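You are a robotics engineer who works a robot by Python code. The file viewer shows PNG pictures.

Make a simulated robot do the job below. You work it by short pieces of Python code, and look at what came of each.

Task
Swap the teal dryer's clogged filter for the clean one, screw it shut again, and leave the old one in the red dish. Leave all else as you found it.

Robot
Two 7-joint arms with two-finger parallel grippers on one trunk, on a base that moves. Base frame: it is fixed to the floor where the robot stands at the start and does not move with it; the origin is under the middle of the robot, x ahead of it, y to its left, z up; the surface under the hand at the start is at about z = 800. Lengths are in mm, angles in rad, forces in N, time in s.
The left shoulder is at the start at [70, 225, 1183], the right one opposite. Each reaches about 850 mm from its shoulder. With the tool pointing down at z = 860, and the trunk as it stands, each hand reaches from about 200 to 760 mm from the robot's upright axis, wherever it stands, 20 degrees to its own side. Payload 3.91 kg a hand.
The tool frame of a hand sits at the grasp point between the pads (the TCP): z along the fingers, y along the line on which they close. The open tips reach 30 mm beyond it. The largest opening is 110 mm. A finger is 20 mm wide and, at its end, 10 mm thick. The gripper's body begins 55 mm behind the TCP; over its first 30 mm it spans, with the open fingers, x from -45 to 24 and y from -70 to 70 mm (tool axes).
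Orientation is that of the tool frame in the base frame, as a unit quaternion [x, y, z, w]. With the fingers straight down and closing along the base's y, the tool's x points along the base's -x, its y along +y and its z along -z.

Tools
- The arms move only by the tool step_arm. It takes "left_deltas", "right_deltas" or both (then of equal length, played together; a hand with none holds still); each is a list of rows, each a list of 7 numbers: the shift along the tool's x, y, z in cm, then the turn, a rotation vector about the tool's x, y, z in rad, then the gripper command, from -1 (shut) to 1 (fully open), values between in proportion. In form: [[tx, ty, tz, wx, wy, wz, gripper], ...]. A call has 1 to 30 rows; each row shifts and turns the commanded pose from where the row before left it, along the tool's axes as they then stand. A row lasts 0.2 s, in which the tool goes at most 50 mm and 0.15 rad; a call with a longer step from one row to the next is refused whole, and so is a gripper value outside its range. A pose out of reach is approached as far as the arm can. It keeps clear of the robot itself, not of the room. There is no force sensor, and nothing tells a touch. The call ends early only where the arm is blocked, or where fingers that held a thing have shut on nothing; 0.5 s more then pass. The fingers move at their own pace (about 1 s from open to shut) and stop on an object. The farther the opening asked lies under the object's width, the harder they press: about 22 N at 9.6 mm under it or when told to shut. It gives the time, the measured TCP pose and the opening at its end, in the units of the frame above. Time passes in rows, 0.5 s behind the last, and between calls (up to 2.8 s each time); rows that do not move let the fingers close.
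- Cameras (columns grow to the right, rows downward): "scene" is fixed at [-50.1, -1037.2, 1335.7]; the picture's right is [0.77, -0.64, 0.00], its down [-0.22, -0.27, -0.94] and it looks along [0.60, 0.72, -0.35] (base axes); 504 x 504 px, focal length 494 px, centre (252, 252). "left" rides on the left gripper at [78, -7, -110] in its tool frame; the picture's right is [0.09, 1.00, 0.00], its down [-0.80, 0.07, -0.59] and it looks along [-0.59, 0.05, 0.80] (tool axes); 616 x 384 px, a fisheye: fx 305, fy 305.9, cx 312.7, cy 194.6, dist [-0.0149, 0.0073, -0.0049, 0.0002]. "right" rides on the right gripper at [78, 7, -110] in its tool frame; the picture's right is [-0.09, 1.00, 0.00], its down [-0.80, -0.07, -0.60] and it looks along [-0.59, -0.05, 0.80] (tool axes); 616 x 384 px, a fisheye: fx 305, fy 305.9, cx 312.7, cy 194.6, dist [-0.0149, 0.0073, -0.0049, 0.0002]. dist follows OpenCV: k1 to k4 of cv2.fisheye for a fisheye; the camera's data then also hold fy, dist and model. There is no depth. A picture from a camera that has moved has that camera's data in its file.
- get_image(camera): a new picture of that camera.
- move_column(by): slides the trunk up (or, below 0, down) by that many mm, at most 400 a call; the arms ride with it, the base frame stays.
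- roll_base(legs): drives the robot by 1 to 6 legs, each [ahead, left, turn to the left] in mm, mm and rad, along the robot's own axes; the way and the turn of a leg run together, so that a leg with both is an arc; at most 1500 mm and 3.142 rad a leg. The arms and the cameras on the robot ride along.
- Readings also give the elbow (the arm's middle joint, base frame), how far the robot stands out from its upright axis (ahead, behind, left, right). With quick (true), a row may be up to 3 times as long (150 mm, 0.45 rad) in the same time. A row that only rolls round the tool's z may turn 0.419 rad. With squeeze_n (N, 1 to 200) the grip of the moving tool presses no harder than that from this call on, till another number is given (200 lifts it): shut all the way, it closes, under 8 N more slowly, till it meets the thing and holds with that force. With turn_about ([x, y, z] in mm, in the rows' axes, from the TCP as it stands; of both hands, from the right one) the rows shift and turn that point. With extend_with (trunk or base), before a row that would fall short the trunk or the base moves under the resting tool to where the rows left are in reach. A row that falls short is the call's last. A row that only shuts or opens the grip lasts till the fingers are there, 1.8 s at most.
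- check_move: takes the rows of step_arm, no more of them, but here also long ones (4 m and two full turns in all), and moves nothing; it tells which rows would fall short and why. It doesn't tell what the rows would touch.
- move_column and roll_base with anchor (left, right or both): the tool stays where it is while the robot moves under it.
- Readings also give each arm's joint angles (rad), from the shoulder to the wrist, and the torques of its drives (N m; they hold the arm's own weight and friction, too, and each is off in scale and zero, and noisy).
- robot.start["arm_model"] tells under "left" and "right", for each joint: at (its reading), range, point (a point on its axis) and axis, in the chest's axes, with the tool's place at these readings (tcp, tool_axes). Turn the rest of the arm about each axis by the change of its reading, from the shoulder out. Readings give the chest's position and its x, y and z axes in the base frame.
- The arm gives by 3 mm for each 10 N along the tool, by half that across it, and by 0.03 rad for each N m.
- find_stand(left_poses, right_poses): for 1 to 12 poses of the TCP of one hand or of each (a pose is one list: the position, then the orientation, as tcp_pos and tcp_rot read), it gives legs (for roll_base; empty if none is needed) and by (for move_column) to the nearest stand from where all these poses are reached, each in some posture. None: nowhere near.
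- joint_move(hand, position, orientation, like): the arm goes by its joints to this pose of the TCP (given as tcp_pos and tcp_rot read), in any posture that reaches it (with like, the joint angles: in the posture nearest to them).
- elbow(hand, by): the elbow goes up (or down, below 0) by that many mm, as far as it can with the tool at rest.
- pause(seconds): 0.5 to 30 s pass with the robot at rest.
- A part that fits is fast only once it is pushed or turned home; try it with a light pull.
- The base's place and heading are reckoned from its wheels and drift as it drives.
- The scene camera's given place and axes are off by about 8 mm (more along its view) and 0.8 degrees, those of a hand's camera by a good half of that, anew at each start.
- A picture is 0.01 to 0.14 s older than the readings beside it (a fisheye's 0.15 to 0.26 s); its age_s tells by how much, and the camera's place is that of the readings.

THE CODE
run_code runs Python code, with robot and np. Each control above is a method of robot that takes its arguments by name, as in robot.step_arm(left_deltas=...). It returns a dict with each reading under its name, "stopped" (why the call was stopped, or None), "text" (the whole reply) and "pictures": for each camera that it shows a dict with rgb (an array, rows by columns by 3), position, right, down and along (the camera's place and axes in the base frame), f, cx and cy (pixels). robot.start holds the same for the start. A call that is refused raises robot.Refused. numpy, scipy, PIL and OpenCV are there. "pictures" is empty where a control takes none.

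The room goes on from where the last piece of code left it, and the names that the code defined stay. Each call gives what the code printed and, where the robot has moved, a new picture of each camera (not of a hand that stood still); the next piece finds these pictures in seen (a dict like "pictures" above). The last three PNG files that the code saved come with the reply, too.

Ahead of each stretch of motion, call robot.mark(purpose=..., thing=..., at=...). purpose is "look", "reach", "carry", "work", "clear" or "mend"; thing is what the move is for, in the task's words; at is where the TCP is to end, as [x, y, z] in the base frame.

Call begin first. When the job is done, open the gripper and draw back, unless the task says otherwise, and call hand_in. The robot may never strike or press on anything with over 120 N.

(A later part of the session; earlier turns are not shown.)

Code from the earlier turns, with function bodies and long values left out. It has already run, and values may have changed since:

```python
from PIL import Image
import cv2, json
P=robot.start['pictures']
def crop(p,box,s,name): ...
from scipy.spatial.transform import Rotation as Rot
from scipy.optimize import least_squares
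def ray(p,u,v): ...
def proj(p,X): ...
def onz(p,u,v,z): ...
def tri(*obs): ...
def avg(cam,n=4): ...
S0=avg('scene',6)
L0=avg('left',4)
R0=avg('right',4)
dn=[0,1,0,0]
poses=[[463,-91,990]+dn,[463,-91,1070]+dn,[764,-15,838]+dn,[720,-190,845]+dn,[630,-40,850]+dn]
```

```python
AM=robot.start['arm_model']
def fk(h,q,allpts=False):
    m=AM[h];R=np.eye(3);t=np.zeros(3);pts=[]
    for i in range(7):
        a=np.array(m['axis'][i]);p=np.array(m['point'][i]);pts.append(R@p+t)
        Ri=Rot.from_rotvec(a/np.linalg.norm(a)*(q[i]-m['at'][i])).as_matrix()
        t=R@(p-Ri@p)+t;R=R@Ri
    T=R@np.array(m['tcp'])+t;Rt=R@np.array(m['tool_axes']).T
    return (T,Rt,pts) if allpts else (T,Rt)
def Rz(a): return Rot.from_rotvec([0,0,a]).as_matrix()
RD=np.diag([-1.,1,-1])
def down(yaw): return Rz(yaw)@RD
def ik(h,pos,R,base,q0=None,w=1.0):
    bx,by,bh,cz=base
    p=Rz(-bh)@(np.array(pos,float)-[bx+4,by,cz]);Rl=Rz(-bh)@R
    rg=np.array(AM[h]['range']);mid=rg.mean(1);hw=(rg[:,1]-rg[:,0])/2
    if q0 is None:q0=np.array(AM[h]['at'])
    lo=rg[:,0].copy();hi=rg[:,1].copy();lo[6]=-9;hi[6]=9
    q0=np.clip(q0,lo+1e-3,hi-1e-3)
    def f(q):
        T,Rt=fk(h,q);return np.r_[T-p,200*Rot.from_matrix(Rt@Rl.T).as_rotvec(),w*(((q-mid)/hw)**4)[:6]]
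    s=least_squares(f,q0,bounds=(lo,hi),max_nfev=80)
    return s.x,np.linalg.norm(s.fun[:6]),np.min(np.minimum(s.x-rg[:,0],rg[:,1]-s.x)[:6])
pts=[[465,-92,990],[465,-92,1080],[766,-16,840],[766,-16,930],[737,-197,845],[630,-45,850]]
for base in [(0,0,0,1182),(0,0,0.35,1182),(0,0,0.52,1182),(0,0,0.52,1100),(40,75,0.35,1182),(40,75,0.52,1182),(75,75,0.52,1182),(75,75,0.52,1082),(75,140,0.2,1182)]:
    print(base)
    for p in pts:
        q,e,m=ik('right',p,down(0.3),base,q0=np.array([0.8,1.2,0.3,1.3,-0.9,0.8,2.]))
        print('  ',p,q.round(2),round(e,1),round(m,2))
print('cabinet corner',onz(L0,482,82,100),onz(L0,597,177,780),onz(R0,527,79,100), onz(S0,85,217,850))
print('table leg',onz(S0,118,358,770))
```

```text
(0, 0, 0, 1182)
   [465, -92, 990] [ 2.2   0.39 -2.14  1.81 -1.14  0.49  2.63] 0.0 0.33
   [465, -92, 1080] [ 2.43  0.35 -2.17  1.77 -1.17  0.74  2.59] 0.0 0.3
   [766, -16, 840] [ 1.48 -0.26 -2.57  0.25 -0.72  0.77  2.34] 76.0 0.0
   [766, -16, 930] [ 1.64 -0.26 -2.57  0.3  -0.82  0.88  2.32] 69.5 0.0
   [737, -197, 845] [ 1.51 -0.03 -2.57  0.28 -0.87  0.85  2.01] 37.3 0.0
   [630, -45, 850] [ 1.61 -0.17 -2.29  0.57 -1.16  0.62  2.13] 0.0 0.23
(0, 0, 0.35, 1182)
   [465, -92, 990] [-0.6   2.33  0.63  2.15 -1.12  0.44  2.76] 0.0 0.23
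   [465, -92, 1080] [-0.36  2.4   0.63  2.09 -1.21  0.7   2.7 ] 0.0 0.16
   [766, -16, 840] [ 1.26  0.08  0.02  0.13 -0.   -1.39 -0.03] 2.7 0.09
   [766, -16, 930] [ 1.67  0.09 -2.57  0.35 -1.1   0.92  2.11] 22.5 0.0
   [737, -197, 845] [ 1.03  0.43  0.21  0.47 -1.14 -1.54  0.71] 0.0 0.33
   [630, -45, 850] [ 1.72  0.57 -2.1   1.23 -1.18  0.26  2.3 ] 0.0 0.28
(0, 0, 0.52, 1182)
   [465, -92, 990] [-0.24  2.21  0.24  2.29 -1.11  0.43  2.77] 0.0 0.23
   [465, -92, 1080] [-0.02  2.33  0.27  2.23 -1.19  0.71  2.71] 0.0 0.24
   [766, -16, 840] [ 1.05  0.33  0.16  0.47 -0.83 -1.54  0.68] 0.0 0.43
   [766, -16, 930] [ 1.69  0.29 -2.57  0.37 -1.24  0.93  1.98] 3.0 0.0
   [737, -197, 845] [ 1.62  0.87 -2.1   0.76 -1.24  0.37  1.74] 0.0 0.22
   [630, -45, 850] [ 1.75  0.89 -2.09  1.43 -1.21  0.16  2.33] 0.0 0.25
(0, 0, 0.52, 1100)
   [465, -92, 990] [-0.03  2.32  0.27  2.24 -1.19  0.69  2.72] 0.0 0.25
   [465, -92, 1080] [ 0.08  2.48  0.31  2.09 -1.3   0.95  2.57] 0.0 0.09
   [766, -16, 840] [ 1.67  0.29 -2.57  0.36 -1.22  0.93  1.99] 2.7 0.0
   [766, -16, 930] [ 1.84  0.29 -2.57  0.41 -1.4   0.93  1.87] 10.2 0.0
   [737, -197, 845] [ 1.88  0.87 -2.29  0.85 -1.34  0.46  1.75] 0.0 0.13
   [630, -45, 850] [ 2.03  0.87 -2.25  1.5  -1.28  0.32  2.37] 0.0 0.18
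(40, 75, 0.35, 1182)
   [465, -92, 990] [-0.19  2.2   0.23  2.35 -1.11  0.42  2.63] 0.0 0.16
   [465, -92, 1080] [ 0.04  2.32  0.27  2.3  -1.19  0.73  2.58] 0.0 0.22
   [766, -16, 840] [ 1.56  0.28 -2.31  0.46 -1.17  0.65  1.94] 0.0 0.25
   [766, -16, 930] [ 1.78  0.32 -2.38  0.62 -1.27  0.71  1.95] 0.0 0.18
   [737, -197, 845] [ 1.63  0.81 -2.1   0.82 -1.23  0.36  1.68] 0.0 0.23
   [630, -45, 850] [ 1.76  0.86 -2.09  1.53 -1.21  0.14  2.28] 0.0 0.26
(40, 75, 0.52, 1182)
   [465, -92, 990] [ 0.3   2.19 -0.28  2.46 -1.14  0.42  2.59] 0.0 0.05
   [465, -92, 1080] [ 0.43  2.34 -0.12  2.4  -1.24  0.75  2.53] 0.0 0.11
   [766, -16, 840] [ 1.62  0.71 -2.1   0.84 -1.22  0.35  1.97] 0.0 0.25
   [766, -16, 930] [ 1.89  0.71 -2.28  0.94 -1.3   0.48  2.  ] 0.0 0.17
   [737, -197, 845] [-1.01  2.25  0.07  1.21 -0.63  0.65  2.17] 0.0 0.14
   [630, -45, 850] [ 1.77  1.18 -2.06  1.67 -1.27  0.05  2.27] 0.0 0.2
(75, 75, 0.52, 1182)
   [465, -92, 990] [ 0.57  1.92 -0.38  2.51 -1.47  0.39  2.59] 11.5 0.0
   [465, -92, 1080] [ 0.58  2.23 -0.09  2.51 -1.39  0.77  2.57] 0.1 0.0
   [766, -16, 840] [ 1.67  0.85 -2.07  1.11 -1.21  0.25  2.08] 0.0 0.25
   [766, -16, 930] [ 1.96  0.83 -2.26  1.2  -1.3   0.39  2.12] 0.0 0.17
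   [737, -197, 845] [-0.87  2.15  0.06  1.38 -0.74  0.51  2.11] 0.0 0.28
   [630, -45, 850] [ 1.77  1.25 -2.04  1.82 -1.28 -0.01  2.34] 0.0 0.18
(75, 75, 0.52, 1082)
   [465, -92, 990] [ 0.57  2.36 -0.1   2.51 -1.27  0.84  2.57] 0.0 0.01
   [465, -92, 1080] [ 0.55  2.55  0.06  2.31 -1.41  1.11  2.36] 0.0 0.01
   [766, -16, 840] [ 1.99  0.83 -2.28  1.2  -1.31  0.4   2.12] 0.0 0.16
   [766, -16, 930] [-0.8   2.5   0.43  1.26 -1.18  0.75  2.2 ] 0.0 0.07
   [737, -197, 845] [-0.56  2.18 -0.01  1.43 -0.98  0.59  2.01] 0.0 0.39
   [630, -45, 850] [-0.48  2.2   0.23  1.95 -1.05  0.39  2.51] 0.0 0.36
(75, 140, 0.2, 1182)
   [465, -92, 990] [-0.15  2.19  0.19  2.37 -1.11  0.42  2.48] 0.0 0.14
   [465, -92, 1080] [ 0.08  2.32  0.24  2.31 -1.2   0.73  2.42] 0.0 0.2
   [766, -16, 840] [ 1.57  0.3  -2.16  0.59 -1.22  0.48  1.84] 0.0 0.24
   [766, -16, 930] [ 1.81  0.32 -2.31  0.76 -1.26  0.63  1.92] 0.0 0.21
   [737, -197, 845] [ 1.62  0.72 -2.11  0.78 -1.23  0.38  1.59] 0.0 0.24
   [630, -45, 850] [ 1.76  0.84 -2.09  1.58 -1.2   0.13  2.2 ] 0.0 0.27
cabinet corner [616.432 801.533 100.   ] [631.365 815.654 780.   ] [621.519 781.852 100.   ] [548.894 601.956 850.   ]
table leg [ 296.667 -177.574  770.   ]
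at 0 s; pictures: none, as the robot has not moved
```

```python
pts=[[465,-92,1080],[465,-92,985],[630,-45,850],[766,-16,930],[766,-16,840],[730,-190,845]]
def scan(h,base,yaw=0.):
    q=np.array(AM[h]['at']);print(h,base)
    for p in pts:
        q,e,m=ik(h,p,down(yaw),base,q0=q)
        print('  ',p,q.round(2),round(e,1),round(m,2))
for base in [(0,0,-0.5,1182),(0,0,-0.65,1182),(0,-100,-0.4,1182),(0,-100,-0.5,1182),(0,-150,-0.4,1182),(30,-250,-0.2,1182)]: scan('left',base)
for base in [(0,75,0.6,1182),(20,120,0.52,1182),(50,170,0.35,1182),(20,120,0.52,1130)]: scan('right',base)
```

```text
left (0, 0, -0.5, 1182)
   [465, -92, 1080] [ 2.48  0.49 -2.21  1.87 -1.21  0.71  3.32] 0.0 0.26
   [465, -92, 985] [ 2.22  0.54 -2.17  1.92 -1.17  0.44  3.37] 0.0 0.29
   [630, -45, 850] [ 1.72  0.58 -2.1   1.25 -1.18  0.26  2.75] 0.0 0.28
   [766, -16, 930] [ 1.68  0.21 -2.57  0.36 -1.19  0.93  2.37] 9.6 0.0
   [766, -16, 840] [ 1.5   0.2  -2.57  0.29 -0.99  0.9   2.5 ] 10.4 0.0
   [730, -190, 845] [ 1.51 -0.05 -2.57  0.28 -0.89  0.85  2.83] 34.9 0.0
left (0, 0, -0.65, 1182)
   [465, -92, 1080] [ 2.58  0.69 -2.29  2.   -1.29  0.66  3.35] 0.0 0.18
   [465, -92, 985] [ 2.29  0.77 -2.23  2.05 -1.24  0.39  3.4 ] 0.0 0.23
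   [630, -45, 850] [ 1.75  0.86 -2.09  1.42 -1.21  0.17  2.78] 0.0 0.26
   [766, -16, 930] [ 1.77  0.5  -2.42  0.56 -1.29  0.72  2.31] 0.0 0.15
   [766, -16, 840] [ 1.55  0.46 -2.34  0.43 -1.16  0.69  2.34] 0.0 0.22
   [730, -190, 845] [ 1.52  0.1  -2.57  0.3  -0.98  0.89  2.76] 14.3 0.0
left (0, -100, -0.4, 1182)
   [465, -92, 1080] [ 2.56  0.65 -2.25  2.   -1.27  0.67  3.16] 0.0 0.2
   [465, -92, 985] [ 2.28  0.72 -2.2   2.05 -1.22  0.4   3.21] 0.0 0.25
   [630, -45, 850] [ 1.73  0.69 -2.09  1.31 -1.19  0.22  2.6 ] 0.0 0.27
   [766, -16, 930] [ 1.68  0.25 -2.57  0.36 -1.2   0.92  2.22] 8.6 0.0
   [766, -16, 840] [ 1.5   0.24 -2.57  0.29 -1.    0.9   2.36] 9.1 0.0
   [730, -190, 845] [ 1.52 -0.03 -2.57  0.31 -0.96  0.87  2.67] 19.4 0.0
left (0, -100, -0.5, 1182)
   [465, -92, 1080] [ 2.64  0.79 -2.31  2.08 -1.33  0.65  3.17] 0.0 0.13
   [465, -92, 985] [ 2.34  0.88 -2.25  2.14 -1.28  0.36  3.22] 0.0 0.19
   [630, -45, 850] [ 1.75  0.88 -2.09  1.42 -1.21  0.17  2.62] 0.0 0.25
   [766, -16, 930] [ 1.75  0.42 -2.53  0.49 -1.24  0.85  2.2 ] 0.0 0.04
   [766, -16, 840] [ 1.54  0.4  -2.5   0.39 -1.07  0.83  2.3 ] 0.0 0.07
   [730, -190, 845] [ 1.52  0.07 -2.57  0.32 -1.02  0.89  2.62] 6.0 0.0
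left (0, -150, -0.4, 1182)
   [465, -92, 1080] [ 2.64  0.8  -2.33  2.08 -1.34  0.65  3.05] 0.0 0.13
   [465, -92, 985] [ 2.34  0.89 -2.26  2.13 -1.28  0.36  3.1 ] 0.0 0.18
   [630, -45, 850] [ 1.74  0.82 -2.09  1.37 -1.21  0.19  2.52] 0.0 0.26
   [766, -16, 930] [ 1.68  0.33 -2.57  0.35 -1.23  0.92  2.12] 5.5 0.0
   [766, -16, 840] [ 1.5   0.31 -2.57  0.29 -1.02  0.91  2.27] 5.4 0.0
   [730, -190, 845] [ 1.52  0.04 -2.57  0.32 -1.02  0.89  2.56] 7.6 0.0
left (30, -250, -0.2, 1182)
   [465, -92, 1080] [ 2.68  0.84 -2.34  2.12 -1.36  0.64  2.84] 0.0 0.1
   [465, -92, 985] [ 2.36  0.93 -2.27  2.17 -1.3   0.35  2.89] 0.0 0.16
   [630, -45, 850] [ 1.74  0.77 -2.09  1.35 -1.2   0.2   2.36] 0.0 0.27
   [766, -16, 930] [ 1.68  0.25 -2.57  0.36 -1.2   0.92  2.02] 9.6 0.0
   [766, -16, 840] [ 1.5   0.24 -2.57  0.29 -0.99  0.9   2.16] 10.2 0.0
   [730, -190, 845] [ 1.57 -0.02 -2.57  0.42 -1.01  0.87  2.47] 0.1 0.0
right (0, 75, 0.6, 1182)
   [465, -92, 1080] [ 0.44  2.37 -0.26  2.3  -1.25  0.71  2.73] 0.0 0.2
   [465, -92, 985] [ 0.36  2.21 -0.44  2.36 -1.12  0.4   2.79] 0.0 0.15
   [630, -45, 850] [-0.85  2.2   0.21  1.64 -0.81  0.36  2.72] 0.0 0.3
   [766, -16, 930] [-1.1   2.54  0.23  0.95 -0.8   0.88  2.61] 0.0 0.03
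   [766, -16, 840] [-1.15  2.57  0.    1.12 -0.28  0.74  3.01] 19.1 0.0
   [730, -190, 845] [-1.04  2.24 -0.04  1.1  -0.52  0.74  2.53] 0.0 0.11
right (20, 120, 0.52, 1182)
   [465, -92, 1080] [ 0.49  2.38 -0.3   2.31 -1.26  0.71  2.62] 0.0 0.18
   [465, -92, 985] [ 0.41  2.22 -0.5   2.37 -1.13  0.4   2.69] 0.0 0.14
   [630, -45, 850] [-0.84  2.19  0.21  1.67 -0.82  0.33  2.66] 0.0 0.31
   [766, -16, 930] [-1.09  2.52  0.3   1.   -0.87  0.82  2.52] 0.0 0.04
   [766, -16, 840] [-1.15  2.57  0.06  1.14 -0.35  0.72  2.9 ] 15.3 0.0
   [730, -190, 845] [-1.06  2.26 -0.02  1.1  -0.52  0.74  2.47] 0.0 0.09
right (50, 170, 0.35, 1182)
   [465, -92, 1080] [ 0.39  2.36 -0.19  2.3  -1.24  0.71  2.53] 0.0 0.21
   [465, -92, 985] [ 0.28  2.2  -0.36  2.35 -1.11  0.4   2.6 ] 0.0 0.16
   [630, -45, 850] [-0.93  2.28  0.33  1.67 -0.82  0.34  2.6 ] 0.0 0.22
   [766, -16, 930] [-1.15  2.57  0.53  1.   -1.02  0.71  2.37] 4.8 0.0
   [766, -16, 840] [-1.15  2.57  0.27  1.2  -0.53  0.61  2.7 ] 27.5 0.0
   [730, -190, 845] [-1.15  2.38  0.08  1.06 -0.51  0.77  2.43] 0.0 0.0
right (20, 120, 0.52, 1130)
   [465, -92, 1080] [ 0.48  2.47 -0.2   2.23 -1.33  0.87  2.54] 0.0 0.09
   [465, -92, 985] [ 0.47  2.31 -0.39  2.35 -1.2   0.57  2.66] 0.0 0.16
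   [630, -45, 850] [-0.67  2.18  0.2   1.71 -0.95  0.39  2.62] 0.0 0.39
   [766, -16, 930] [-1.    2.54  0.3   0.98 -1.    0.88  2.43] 0.0 0.02
   [766, -16, 840] [-1.15  2.53  0.26  1.01 -0.72  0.81  2.63] 0.0 0.0
   [730, -190, 845] [-0.91  2.24  0.01  1.13 -0.74  0.75  2.32] 0.0 0.25
at 0 s; pictures: none, as the robot has not moved
```

```python
def onplane(p,u,v,n,d):
    o,r=ray(p,u,v);n=np.array(n);return o+r*(d-o@n)/(r@n)
print('wall floor line',onz(L0,305,97,0),onz(L0,480,87,0))
n=[0.977,0.213,0]
for d in (850,870): print('bar mounts',onplane(S0,261,131,n,d),onplane(S0,482,150,n,d),'shelf',onplane(S0,245,60,n,d))
for d in (770,790,810): print('bar',onplane(S0,240,133,n,d),onplane(S0,490,157,n,d))
print('tripod',onz(R0,210,0,0),onz(R0,135,78,0),onz(R0,135,40,300))
for z in (300,600,800,1000): print(z,onz(R0,135,40,z),onz(R0,80,60,z),onz(R0,0,103,z))
o,r=ray(S0,490,350);print([ (o+r*t).round() for t in (400,500,600)])
o,r=ray(S0,297,62);print('panel',[ (o+r*t).round() for t in (400,500,600,700)])
for z in (740,700,680): print('leg',onz(S0,118,358,z))
import itertools
def score(h,base):
    q=np.array(AM[h]['at']);ms=[]
    for p in [[465,-92,1070],[465,-92,985],[766,-16,840],[730,-190,845]]:
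        q,e,m=ik(h,p,down(0),base,q0=q);ms.append(m-e/20)
    return round(min(ms),2),np.round(ms,2)
for b in [(0,-60,-0.7),(0,-60,-0.8),(15,-80,-0.6),(15,-80,-0.7),(25,-120,-0.55),(25,-120,-0.65),(0,0,-0.8),(0,0,-0.9)]:
    for cz in (1182,1230): print('left',b,cz,score('left',b+(cz,)))
for b in [(0,0,0.8),(0,0,0.9),(40,40,0.65),(60,90,0.55)]:
    for cz in (1182,1130): print('right',b,cz,score('right',b+(cz,)))
```

```text
wall floor line [823.456  91.971   0.   ] [658.818 861.843   0.   ]
bar mounts [ 862.919   32.525 1170.018] [ 987.051 -536.848 1173.519] shelf [ 850.953   87.412 1354.847]
bar mounts [ 879.225   51.63  1167.059] [1005.573 -527.912 1170.623] shelf [ 867.045  107.496 1355.189]
bar [ 782.668   25.038 1171.471] [ 916.479 -588.733 1173.247]
bar [ 798.685   45.469 1168.313] [ 935.069 -580.107 1170.122]
bar [ 814.702   65.899 1165.154] [ 953.66  -571.482 1166.998]
tripod [ 239.768 -627.916    0.   ] [  507.74  -1083.823     0.   ] [ 321.824 -841.077  300.   ]
300 [ 321.824 -841.077  300.   ] [  316.841 -1132.07    300.   ] [  319.27  -1853.311   300.   ]
600 [ 319.118 -652.186  600.   ] [ 315.613 -856.874  600.   ] [  317.321 -1364.203   600.   ]
800 [ 317.314 -526.259  800.   ] [ 314.794 -673.41   800.   ] [  316.022 -1038.13    800.   ]
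1000 [ 315.51  -400.332 1000.   ] [ 313.975 -489.945 1000.   ] [ 314.723 -712.058 1000.   ]
[array([ 277., -908., 1146.]), array([ 359., -876., 1098.]), array([ 441., -844., 1051.])]
panel [array([ 229., -751., 1340.]), array([ 299., -680., 1341.]), array([ 369., -608., 1342.]), array([ 439., -536., 1343.])]
leg [ 315.057 -131.987  740.   ]
leg [339.576 -71.204 700.   ]
leg [351.836 -40.812 680.   ]
left (0, -60, -0.7) 1182 (np.float64(0.04), array([0.04, 0.09, 0.23, 0.27]))
left (0, -60, -0.7) 1230 (np.float64(0.07), array([0.07, 0.13, 0.29, 0.16]))
left (0, -60, -0.8) 1182 (np.float64(-0.44), array([-0.44, -0.  ,  0.22,  0.24]))
left (0, -60, -0.8) 1230 (np.float64(-0.0), array([-0.  ,  0.01,  0.29,  0.28]))
left (15, -80, -0.6) 1182 (np.float64(0.09), array([0.09, 0.15, 0.24, 0.27]))
left (15, -80, -0.6) 1230 (np.float64(0.12), array([0.12, 0.18, 0.29, 0.18]))
left (15, -80, -0.7) 1182 (np.float64(-0.0), array([-0.  ,  0.05,  0.23,  0.25]))
left (15, -80, -0.7) 1230 (np.float64(0.02), array([0.02, 0.09, 0.29, 0.28]))
left (25, -120, -0.55) 1182 (np.float64(0.05), array([0.05, 0.11, 0.24, 0.25]))
left (25, -120, -0.55) 1230 (np.float64(0.09), array([0.09, 0.15, 0.29, 0.29]))
left (25, -120, -0.65) 1182 (np.float64(-0.0), array([-0.  , -0.  ,  0.23,  0.25]))
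left (25, -120, -0.65) 1230 (np.float64(-0.0), array([-0.  ,  0.04,  0.29,  0.29]))
left (0, 0, -0.8) 1182 (np.float64(0.07), array([0.07, 0.12, 0.23, 0.12]))
left (0, 0, -0.8) 1230 (np.float64(0.01), array([0.09, 0.15, 0.29, 0.01]))
left (0, 0, -0.9) 1182 (np.float64(-0.0), array([-0.  ,  0.01,  0.22,  0.24]))
left (0, 0, -0.9) 1230 (np.float64(-0.0), array([-0.  ,  0.05,  0.29,  0.31]))
right (0, 0, 0.8) 1182 (np.float64(0.06), array([0.11, 0.06, 0.23, 0.15]))
right (0, 0, 0.8) 1130 (np.float64(0.08), array([0.09, 0.08, 0.11, 0.52]))
right (0, 0, 0.9) 1182 (np.float64(0.02), array([0.08, 0.02, 0.21, 0.31]))
right (0, 0, 0.9) 1130 (np.float64(0.02), array([0.02, 0.04, 0.12, 0.39]))
right (40, 40, 0.65) 1182 (np.float64(-0.01), array([ 0.03, -0.01,  0.24,  0.16]))
right (40, 40, 0.65) 1130 (np.float64(-0.0), array([ 0.12, -0.  ,  0.1 ,  0.48]))
right (60, 90, 0.55) 1182 (np.float64(-0.15), array([ 0.02, -0.15,  0.24,  0.17]))
right (60, 90, 0.55) 1130 (np.float64(-0.01), array([ 0.1 , -0.01,  0.19,  0.06]))
at 0 s; pictures: none, as the robot has not moved
```

```python
for b in [(0,0,0.74),(0,60,0.68),(0,120,0.64),(20,120,0.58),(40,170,0.5),(20,170,0.56),(40,220,0.5),(30,200,0.54)]:
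    for cz in (1182,1150): print('right',b,cz,score('right',b+(cz,)))
print('cabinet',onz(S0,0,442,100),onz(S0,99,378,100),onz(S0,0,240,780),onz(S0,85,217,780),onz(L0,482,2,100),onz(R0,520,2,100))
print(tri((S0,99,378),(L0,479,79),(R0,527,79)),tri((S0,83,228),(L0,593,168)))
```

```text
right (0, 0, 0.74) 1182 (np.float64(0.09), array([0.14, 0.09, 0.23, 0.17]))
right (0, 0, 0.74) 1150 (np.float64(-0.0), array([ 0.16,  0.09, -0.  ,  0.4 ]))
right (0, 60, 0.68) 1182 (np.float64(0.11), array([0.16, 0.11, 0.23, 0.18]))
right (0, 60, 0.68) 1150 (np.float64(0.11), array([0.13, 0.12, 0.19, 0.11]))
right (0, 120, 0.64) 1182 (np.float64(0.14), array([0.14, 0.17, 0.21, 0.19]))
right (0, 120, 0.64) 1150 (np.float64(0.09), array([0.09, 0.17, 0.19, 0.12]))
right (20, 120, 0.58) 1182 (np.float64(0.12), array([0.16, 0.12, 0.23, 0.19]))
right (20, 120, 0.58) 1150 (np.float64(0.11), array([0.11, 0.12, 0.2 , 0.12]))
right (40, 170, 0.5) 1182 (np.float64(0.13), array([0.14, 0.13, 0.24, 0.19]))
right (40, 170, 0.5) 1150 (np.float64(0.09), array([0.09, 0.14, 0.2 , 0.13]))
right (20, 170, 0.56) 1182 (np.float64(0.12), array([0.12, 0.18, 0.21, 0.19]))
right (20, 170, 0.56) 1150 (np.float64(0.07), array([0.07, 0.19, 0.19, 0.13]))
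right (40, 220, 0.5) 1182 (np.float64(0.09), array([0.09, 0.21, 0.23, 0.2 ]))
right (40, 220, 0.5) 1150 (np.float64(0.04), array([0.04, 0.17, 0.19, 0.13]))
right (30, 200, 0.54) 1182 (np.float64(0.09), array([0.09, 0.2 , 0.23, 0.19]))
right (30, 200, 0.54) 1150 (np.float64(0.04), array([0.04, 0.17, 0.18, 0.12]))
cabinet [150.679 603.533 100.   ] [577.34  747.922 100.   ] [300.515 752.529 780.   ] [635.222 838.195 780.   ] [292.825 719.198 100.   ] [259.996 695.871 100.   ]
(array([618.2, 821.3,  47.6]), [14.3, 5.2, 16.2]) (array([629.5, 854.2, 731.1]), [1.9, 1.9])
at 0 s; pictures: none, as the robot has not moved
```

```python
def ikc(h,pos,R,base,q0,w=1.0,dq=0.25):
    bx,by,bh,cz=base
    p=Rz(-bh)@(np.array(pos,float)-[bx+4,by,cz]);Rl=Rz(-bh)@R
    rg=np.array(AM[h]['range']);mid=rg.mean(1);hw=(rg[:,1]-rg[:,0])/2
    lo=np.maximum(rg[:,0],q0-dq);hi=np.minimum(rg[:,1],q0+dq);lo[6]=-9;hi[6]=9
    q0=np.clip(q0,lo+1e-4,hi-1e-4)
    def f(q):
        T,Rt=fk(h,q);return np.r_[T-p,200*Rot.from_matrix(Rt@Rl.T).as_rotvec(),w*(((q-mid)/hw)**6)[:6]]
    s=least_squares(f,q0,bounds=(lo,hi),max_nfev=25)
    return s.x,np.linalg.norm(s.fun[:6]),np.min(np.minimum(s.x-rg[:,0],rg[:,1]-s.x)[:6])
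def track(h,base,show=True):
    q=np.array(AM[h]['at']);T,Rt=fk(h,q);cur=Rz(base[2])@T+[base[0],base[1],base[3]]
    print(h,base)
    for p in [[465,-92,1070],[465,-92,985],[640,-40,900],[766,-16,840],[730,-190,845]]:
        for s in np.linspace(0,1,7)[1:]:
            q,e,m=ikc(h,cur+(np.array(p)-cur)*s,down(0),base,q,w=3)
        cur=np.array(p,float);print('   ',p,q.round(2),round(e,1),round(m,2))
for b in [(0,120,0.64,1182),(0,120,0.68,1140),(40,170,0.58,1140),(0,0,0.8,1140)]:track('right',b)
for b in [(15,-80,-0.58,1182),(0,-50,-0.66,1182),(0,0,-0.76,1182),(20,0,-0.72,1182)]:track('left',b)
```

```text
right (0, 120, 0.64, 1182)
    [465, -92, 1070] [ 0.64  2.42 -0.53  2.3  -1.29  0.66  2.54] 0.1 0.14
    [465, -92, 985] [ 0.63  2.28 -0.77  2.35 -1.17  0.39  2.59] 0.1 0.17
    [640, -40, 900] [-0.52  2.09  0.    1.65 -0.96  0.4   2.57] 0.0 0.47
    [766, -16, 840] [-1.15  2.46 -0.06  1.08 -0.28  0.78  2.92] 7.6 0.0
    [730, -190, 845] [-0.98  2.16 -0.19  1.07 -0.43  0.79  2.5 ] 0.1 0.17
right (0, 120, 0.68, 1140)
    [465, -92, 1070] [ 0.67  2.52 -0.49  2.25 -1.38  0.78  2.45] 0.1 0.05
    [465, -92, 985] [ 0.72  2.39 -0.73  2.34 -1.25  0.52  2.55] 0.1 0.17
    [640, -40, 900] [-0.29  2.13 -0.17  1.7  -1.    0.47  2.55] 0.0 0.44
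    [766, -16, 840] [-1.05  2.37  0.03  1.07 -0.57  0.82  2.7 ] 0.1 0.1
    [730, -190, 845] [-0.75  2.08 -0.23  1.09 -0.7   0.76  2.29] 0.0 0.4
right (40, 170, 0.58, 1140)
    [465, -92, 1070] [ 0.74  2.54 -0.52  2.29 -1.41  0.79  2.33] 0.1 0.02
    [465, -92, 985] [ 0.8   2.42 -0.77  2.39 -1.28  0.52  2.43] 0.1 0.12
    [640, -40, 900] [-0.22  2.13 -0.2   1.8  -1.01  0.43  2.51] 0.0 0.44
    [766, -16, 840] [-0.99  2.33  0.12  1.19 -0.71  0.7   2.56] 0.1 0.16
    [730, -190, 845] [-0.7   2.06 -0.18  1.15 -0.79  0.69  2.17] 0.0 0.45
right (0, 0, 0.8, 1140)
    [465, -92, 1070] [ 0.59  2.45 -0.26  2.34 -1.33  0.83  2.86] 0.1 0.11
    [465, -92, 985] [ 0.58  2.3  -0.48  2.44 -1.22  0.55  2.95] 0.1 0.07
    [640, -40, 900] [-0.39  2.15 -0.02  1.74 -1.02  0.44  2.78] 0.0 0.42
    [766, -16, 840] [-1.06  2.39  0.1   1.1  -0.64  0.78  2.83] 0.1 0.1
    [730, -190, 845] [-0.56  2.02 -0.2   1.27 -0.88  0.58  2.37] 0.0 0.55
left (15, -80, -0.58, 1182)
    [465, -92, 1070] [ 2.67  0.85 -2.33  2.18 -1.34  0.63  3.28] 0.1 0.13
    [465, -92, 985] [ 2.38  0.93 -2.28  2.22 -1.29  0.35  3.32] 0.0 0.18
    [640, -40, 900] [ 1.96  0.99 -2.2   1.56 -1.27  0.22  2.69] 0.0 0.19
    [766, -16, 840] [ 1.59  0.65 -2.13  0.65 -1.23  0.44  2.23] 0.0 0.24
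    [730, -190, 845] [ 1.55  0.2  -2.31  0.4  -1.2   0.66  2.49] 0.2 0.26
left (0, -50, -0.66, 1182)
    [465, -92, 1070] [ 2.68  0.86 -2.37  2.13 -1.35  0.61  3.29] 0.1 0.11
    [465, -92, 985] [ 2.39  0.96 -2.3   2.17 -1.31  0.35  3.33] 0.0 0.16
    [640, -40, 900] [ 1.96  1.02 -2.21  1.52 -1.28  0.22  2.7 ] 0.0 0.18
    [766, -16, 840] [ 1.57  0.66 -2.16  0.58 -1.23  0.49  2.23] 0.1 0.24
    [730, -190, 845] [ 1.54  0.2  -2.5   0.35 -1.09  0.84  2.61] 0.5 0.06
left (0, 0, -0.76, 1182)
    [465, -92, 1070] [ 2.66  0.85 -2.37  2.1  -1.35  0.61  3.37] 0.1 0.12
    [465, -92, 985] [ 2.38  0.94 -2.3   2.14 -1.3   0.35  3.41] 0.0 0.16
    [640, -40, 900] [ 1.98  1.06 -2.22  1.53 -1.29  0.21  2.77] 0.0 0.17
    [766, -16, 840] [ 1.59  0.75 -2.13  0.66 -1.23  0.43  2.31] 0.0 0.24
    [730, -190, 845] [ 1.53  0.23 -2.56  0.34 -1.04  0.89  2.71] 0.6 0.0
left (20, 0, -0.72, 1182)
    [465, -92, 1070] [ 2.63  0.8  -2.3   2.13 -1.31  0.63  3.44] 0.0 0.15
    [465, -92, 985] [ 2.35  0.87 -2.25  2.17 -1.27  0.37  3.48] 0.0 0.2
    [640, -40, 900] [ 1.97  1.01 -2.21  1.59 -1.28  0.2   2.83] 0.0 0.19
    [766, -16, 840] [ 1.62  0.76 -2.11  0.8  -1.22  0.37  2.38] 0.0 0.24
    [730, -190, 845] [ 1.54  0.21 -2.4   0.37 -1.16  0.75  2.63] 0.3 0.17
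at 0 s; pictures: none, as the robot has not moved
```

```python
robot.mark(purpose='reach',thing="teal dryer's cap",at=[440,190,1201])
r=robot.roll_base(legs=[[41,104,0.68]])
print(r['text'])
```

```text
clock: 2.7
left_tcp_pos: [330.9, 505.9, 1107.6]
left_tcp_rot: [-0.336, 0.942, 0.001, -0.002]
left_gripper_width: 110.0
left_joint angles: [2.3, 0.339, -2.002, 1.531, -1.463, 0.682, 2.648]
left_joint torques: [16.04, 0.39, 6.31, -5.1, 0.33, 0.31, 0.18]
left_elbow: [34.1, 534.2, 1368.1]
right_tcp_pos: [439.8, 194.8, 1200.9]
right_tcp_rot: [-0.336, 0.942, 0.001, -0.001]
right_gripper_width: 109.8
right_joint angles: [-0.197, 2.555, 0.777, 1.929, -1.456, 1.014, 2.506]
right_joint torques: [9.16, 2.52, 4.36, -5.79, -0.02, 0.04, 0.03]
right_elbow: [348.6, -94.6, 1433.0]
trunk travel left (down, up): [-678.0, 262.0]
robot x, y, heading: [3.4, 114.5, 0.681]
stands out: [554.0, 265.0, 383.0, 457.0]
chest position: [7.1, 115.6, 1182.8]
chest axes: [[0.7739, 0.6333, -0.0037], [-0.6333, 0.7739, 0.0001], [0.0029, 0.0022, 1.0]]
at 3 s; pictures: scene, right, left
```

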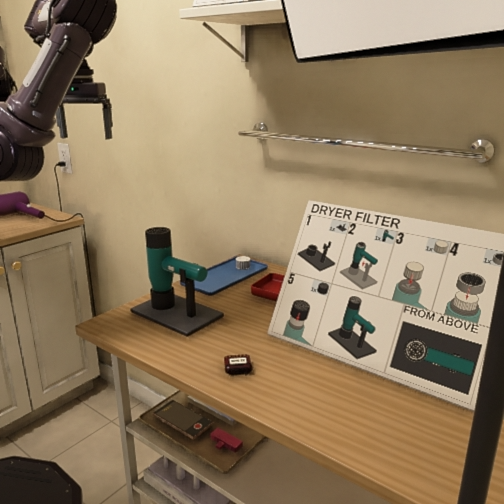

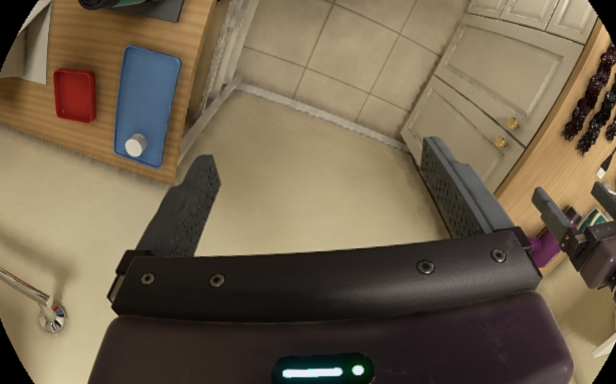

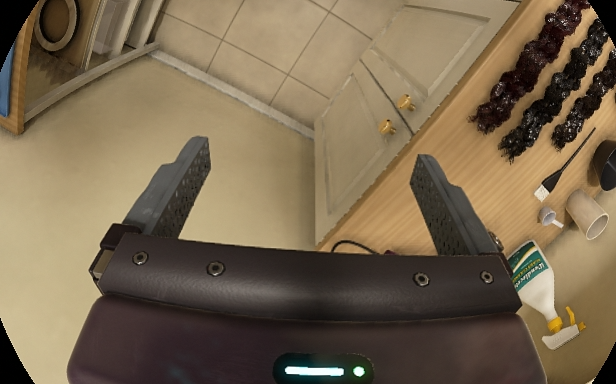

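```python
from scipy.interpolate import PchipInterpolator
def pose(r): return np.array(r['right_tcp_pos'],float),Rot.from_quat(r['right_tcp_rot']).as_matrix()
def yaw_of(R): M=R@RD.T; return np.arctan2(M[1,0],M[0,0])
def G(w): return float(np.clip(w/55.-1,-1,1))
V={}
def view(name,n=3):
    rs=[robot.get_image(camera='right') for _ in range(n)]
    p=dict(rs[-1]['pictures']['right']);p['rgb']=np.mean([q['pictures']['right']['rgb'].astype(float) for q in rs],0).round().astype(np.uint8)
    rr=rs[-1] if 'right_tcp_pos' in rs[-1] else last
    p['T'],p['R']=pose(rr);p['w']=rr['right_gripper_width'];V[name]=p;return p
last=r
view('v1')
C=dict(zip(('p','R'),pose(r)));C['yaw']=yaw_of(C['R']);C['w']=110.
def rows_from(seq):
    p,R=C['p'].copy(),C['R'].copy();rows=[]
    for x in seq:
        Rn=down(x[3]);d=R.T@(np.array(x[:3])-p)/10;w=Rot.from_matrix(R.T@Rn).as_rotvec()
        if np.abs(d).max()<1e-6: d=d*0
        if np.abs(w[:2]).max()<1e-7: w[:2]=0
        rows.append([float(a) for a in (*d,*w,G(x[4]))]);p,R=np.array(x[:3],float),Rn
    return rows
def path(wps,v=40.,wv=0.14,ease=True):
    W=np.array([[*C['p'],C['yaw'],C['w']]]+[list(w) for w in wps],float)
    d=np.maximum(np.maximum(np.linalg.norm(np.diff(W[:,:3],axis=0),axis=1)/v,np.abs(np.diff(W[:,3]))/wv),0.05)
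    s=np.r_[0,np.cumsum(d)];f=PchipInterpolator(s,W)
    n=max(1,int(np.ceil(s[-1])))
    while True:
        wt=np.ones(n)
        if ease and n>=4: wt[0]=0.5;wt[-1]=0.35;wt[-2]=0.7
        elif ease and n>=2: wt[-1]=0.5
        seq=f(np.cumsum(wt)/wt.sum()*s[-1]);seq[-1]=W[-1];D=np.diff(np.vstack([W[0],seq]),axis=0)
        if np.linalg.norm(D[:,:3],axis=1).max()<=min(49,v*1.2) and np.abs(D[:,3]).max()<=max(0.147,wv): return seq
        n+=1
def rep(r):
    p,R=pose(r);print('t',r['clock'],'stopped',r['stopped'],'pos',p,'err',(p-C['p']).round(1),'rot err',Rot.from_matrix(R@C['R'].T).as_rotvec().round(3),'yaw',round(C['yaw'],3),'w',r['right_gripper_width'])
    print('   q',r['right_joint angles'],'tq',r['right_joint torques'],'chest',r['chest position'])
def run(seq,**kw):
    global last
    for i in range(0,len(seq),30):
        part=seq[i:i+30];r=robot.step_arm(right_deltas=rows_from(part),**kw);last=r
        x=part[-1];C.update(p=np.array(x[:3],float),R=down(x[3]),yaw=float(x[3]),w=float(x[4]));rep(r)
        if r['stopped']: print(r['text']);raise RuntimeError('stopped')
    return r
def go(wps,v=40.,wv=0.14,**kw): return run(path(wps,v,wv),**kw)
def chk(seq): print(robot.check_move(right_deltas=rows_from(seq))['text'])
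print(C)
print('filter from new stand',onz(V['v1'],134,148,834),'tray corner',onz(V['v1'],125,44,808))
chk([[465,-92,1070,-0.2,110],[465,-92,995,-0.2,110]]+[[465,-92,995,y,110] for y in (1,2,3,4,5,5.4)]+[[465,-92,1060,5.4,110],[630,-40,1000,5.0,110],[630,-40,850,4.5,110]])
chk([[465,-92,1070,0,110],[465,-92,995,0,110],[465,-92,1050,0,110],[640,-150,950,0,110],[730,-190,845,0,110],[740,-100,890,0,110],[766,-16,880,0.3,110],[766,-16,845,0.3,110]])
```

```text
{'p': array([ 439.8,  194.8, 1200.9]), 'R': array([[-0.774, -0.633, -0.003],
       [-0.633,  0.774,  0.001],
       [ 0.001,  0.003, -1.   ]]), 'yaw': np.float64(0.6852423265121105), 'w': 110.0}
filter from new stand [772.323  -7.585 834.   ] tray corner [ 595.523 -108.872  808.   ]
every row is in reach
every row is in reach
at 3 s; pictures: scene
```

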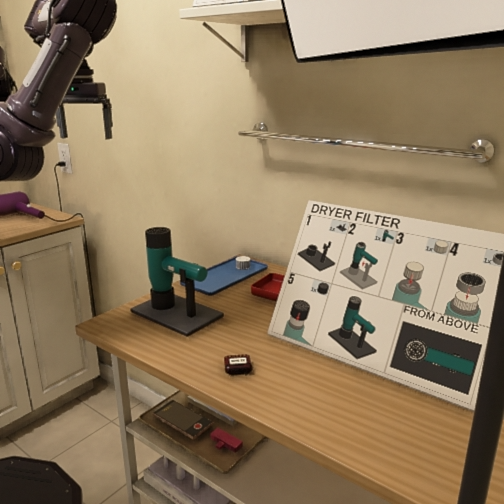

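```python
robot.mark(purpose='reach',thing="teal dryer's cap",at=[466,-90,1000])
go([[462,-55,1110,0.05,110]])
p=view('v2');print(p['T'],p['position'])
print('cap predicted',proj(p,[465.5,-91.8,998]))
crop(p,(150,20,400,220),5,'a.png')
```

```text
t 5.4 stopped None pos [ 461.4  -55.4 1112.8] err [-0.6 -0.4  2.8] rot err [-0.004  0.002  0.002] yaw 0.05 w 109.8
   q [0.667, 2.45, -0.356, 2.313, -1.408, 0.803, 2.56] tq [1.12, 7.56, 5.02, -5.01, 0.05, 0.09, 0.0] chest [6.2, 113.9, 1182.9]
[ 461.4  -55.4 1112.8] [ 383.7  -52.1 1223.5]
cap predicted [[265.962 109.429]]
at 5 s; pictures: scene, right, a.png
```

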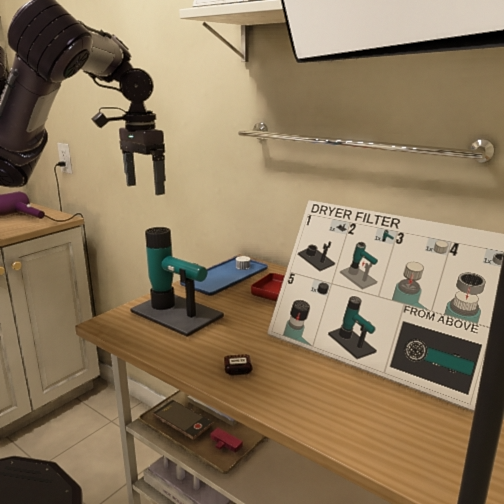

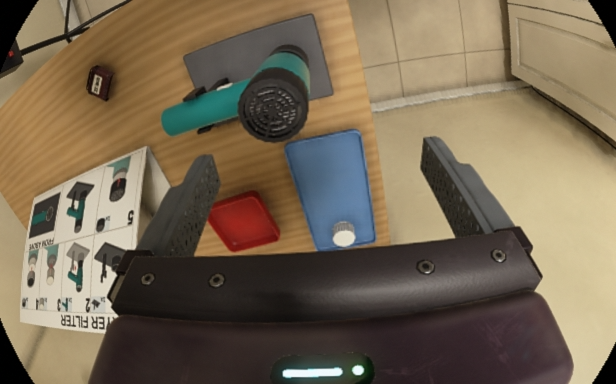

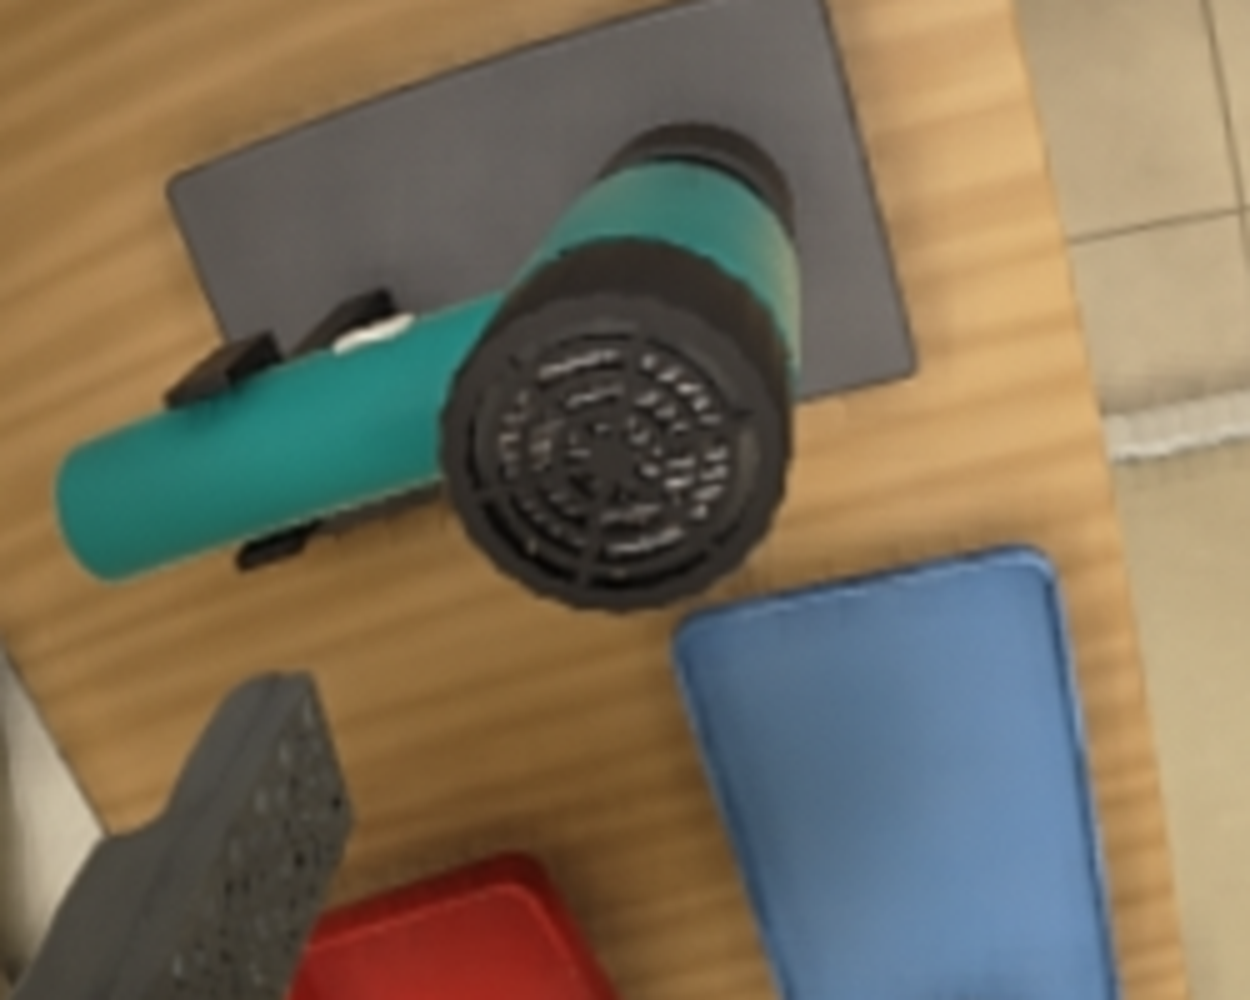

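```python
g=robot.get_image(camera='right');print(g.keys());print(g['text'])
c=onz(V['v2'],271.6,111.6,998);print(c)
go([[c[0],c[1],1045,-0.25,110]],v=30)
p=view('v3');print(p['T'],p['position'],p['R'].T@(p['position']-p['T']))
crop(p,(180,60,460,260),4.5,'a.png')
```

```text
dict_keys(['stopped', 'text', 'taken', 'pictures'])
taken
[467.602 -87.503 998.   ]
t 6.4 stopped None pos [ 465.6  -88.7 1047.4] err [-2.  -1.2  2.4] rot err [-0.004  0.002  0.001] yaw -0.25 w 109.8
   q [0.764, 2.393, -0.66, 2.354, -1.332, 0.579, 2.805] tq [0.22, 7.11, 5.63, -4.2, -0.03, -0.07, 0.04] chest [6.1, 113.6, 1182.9]
[ 465.6  -88.7 1047.4] [ 393.8  -61.1 1156.8] [  76.547    8.616 -109.323]
at 6 s; pictures: scene, right, a.png
```

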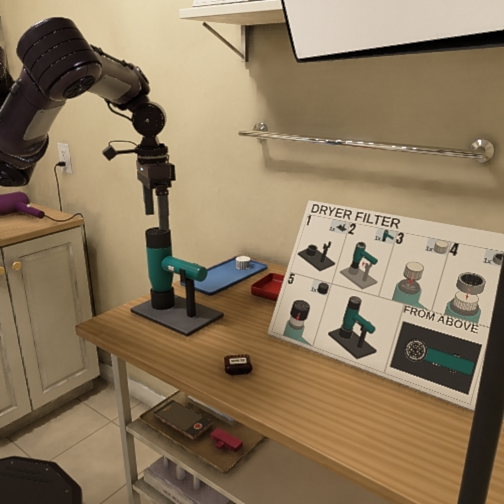

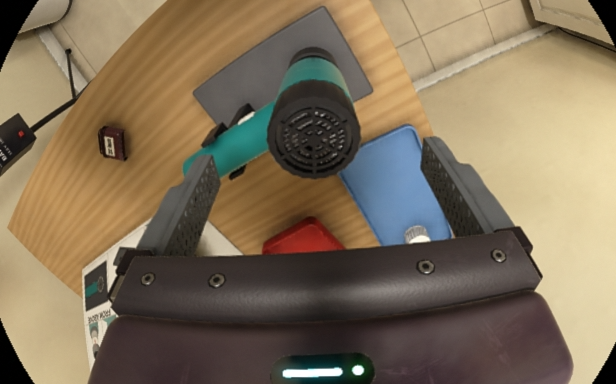

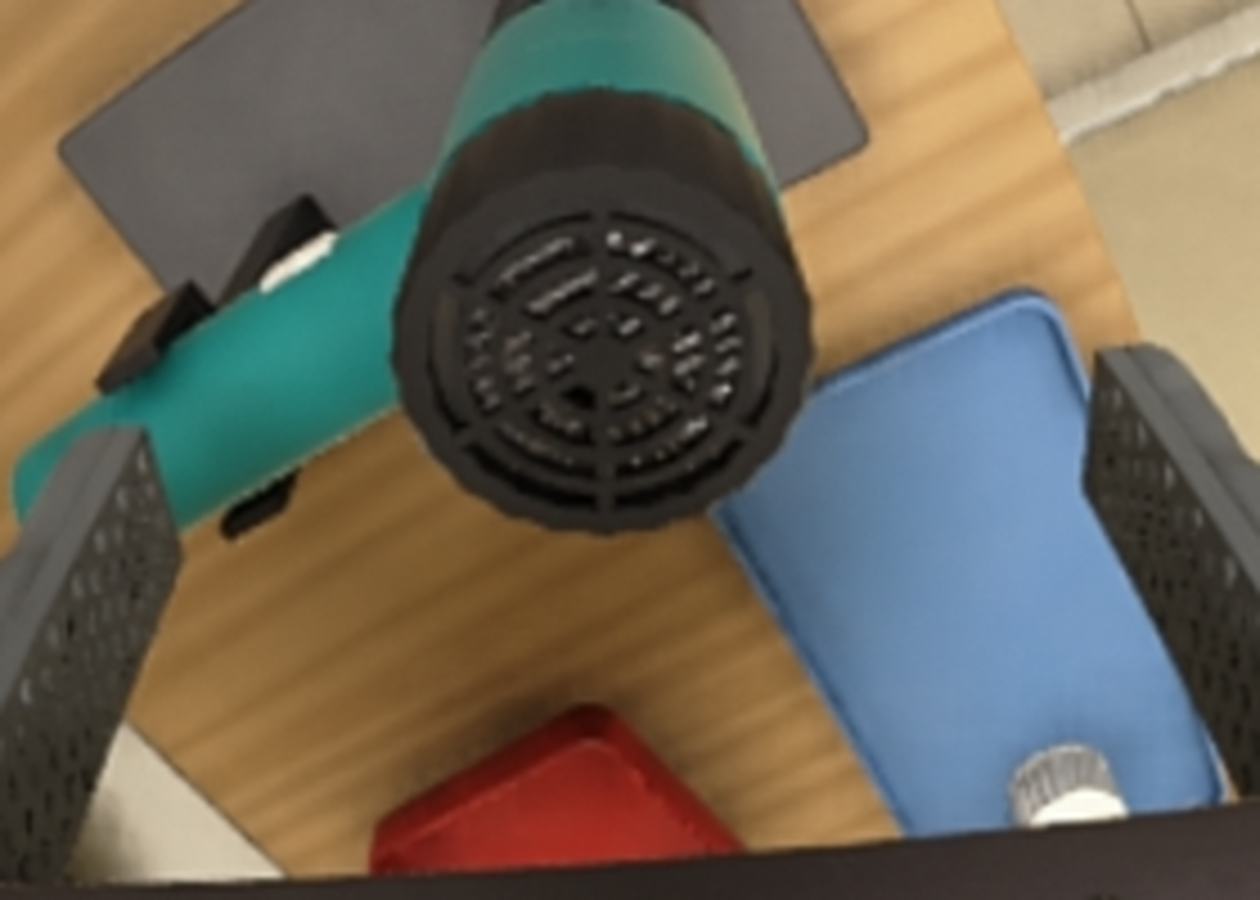

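```python
def camR(p): return np.c_[p['right'],p['down'],p['along']]
T0,Rr0=pose(robot.start)
ms=[(Rr0.T@(R0['position']-T0),Rr0.T@camR(R0)),(V['v1']['R'].T@(V['v1']['position']-V['v1']['T']),V['v1']['R'].T@camR(V['v1']))]
for m in ms: print(m[0],m[1].T.round(4).tolist())
Mt=np.mean([m[0] for m in ms],0);MR=Rot.from_matrix([m[1] for m in ms]).mean().as_matrix()
def tcp_of(p):
    R=Rot.from_matrix(camR(p)).as_matrix()@MR.T;return np.array(p['position'])-R@Mt,R
for k in V:
    T,R=tcp_of(V[k]);print(k,T,V[k]['T'],R[:,2],yaw_of(R))
toolcam=dict(V['v3'],position=Mt,right=MR[:,0],down=MR[:,1],along=MR[:,2])
print(proj(toolcam,[[10,-54.9,30],[-10,-54.9,30],[10,54.9,30],[-10,54.9,30]]))
def sheet(items,name,half=14,s=9,cols=5,gam=1.0):
    from PIL import ImageDraw
    n=len(items);W=2*half*s;im=Image.new('RGB',(cols*(W+4),((n+cols-1)//cols)*(W+4)))
    for i,(p,u,v,lab) in enumerate(items):
        M=np.array([[1/s,0,u-half+0.5/s],[0,1/s,v-half+0.5/s]])
        a=cv2.warpAffine(p['rgb'],M,(W,W),flags=cv2.INTER_CUBIC|cv2.WARP_INVERSE_MAP)
        a=(255*(a/255.)**gam).astype(np.uint8)
        t=Image.fromarray(a);d=ImageDraw.Draw(t);c=W/2
        for seg in ((c-12,c,c-3,c),(c+3,c,c+12,c),(c,c-12,c,c-3),(c,c+3,c,c+12)): d.line(seg,fill=(255,0,255))
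        d.text((2,2),f'{lab} {u:.1f},{v:.1f}',fill=(255,255,0));im.paste(t,((i%cols)*(W+4),(i//cols)*(W+4)))
    im.save(name)
sheet([(V['v1'],212,154.5,'a'),(V['v1'],220.2,182.2,'b'),(V['v2'],423.3,137.3,'c'),(V['v2'],420.4,167.3,'d')],'a.png',half=20,s=8,cols=4)
crop(V['v1'],(90,120,270,290),6,'b.png');crop(V['v2'],(390,110,560,270),6,'c.png')
```

```text
[  77.22     8.9   -110.046] [[-0.0885, 0.9961, 0.0002], [-0.7995, -0.0709, -0.5963], [-0.594, -0.053, 0.8027]]
[  76.436    7.114 -111.29 ] [[-0.0882, 0.9961, 0.002], [-0.8012, -0.0698, -0.5944], [-0.5919, -0.0541, 0.8041]]
v1 [ 440.607  194.206 1201.425] [ 439.8  194.8 1200.9] [-0.003 -0.    -1.   ] 0.6853801035526835
v2 [ 460.468  -55.948 1112.568] [ 461.4  -55.4 1112.8] [-0.003  0.001 -1.   ] 0.052474812213212485
v3 [ 465.907  -87.604 1045.84 ] [ 465.6  -88.7 1047.4] [-0.004  0.001 -1.   ] -0.2483300017275973
[[207.634 146.491]
 [216.66  177.329]
 [414.068 129.95 ]
 [411.245 162.794]]
at 6 s; pictures: a.png, b.png, c.png
```

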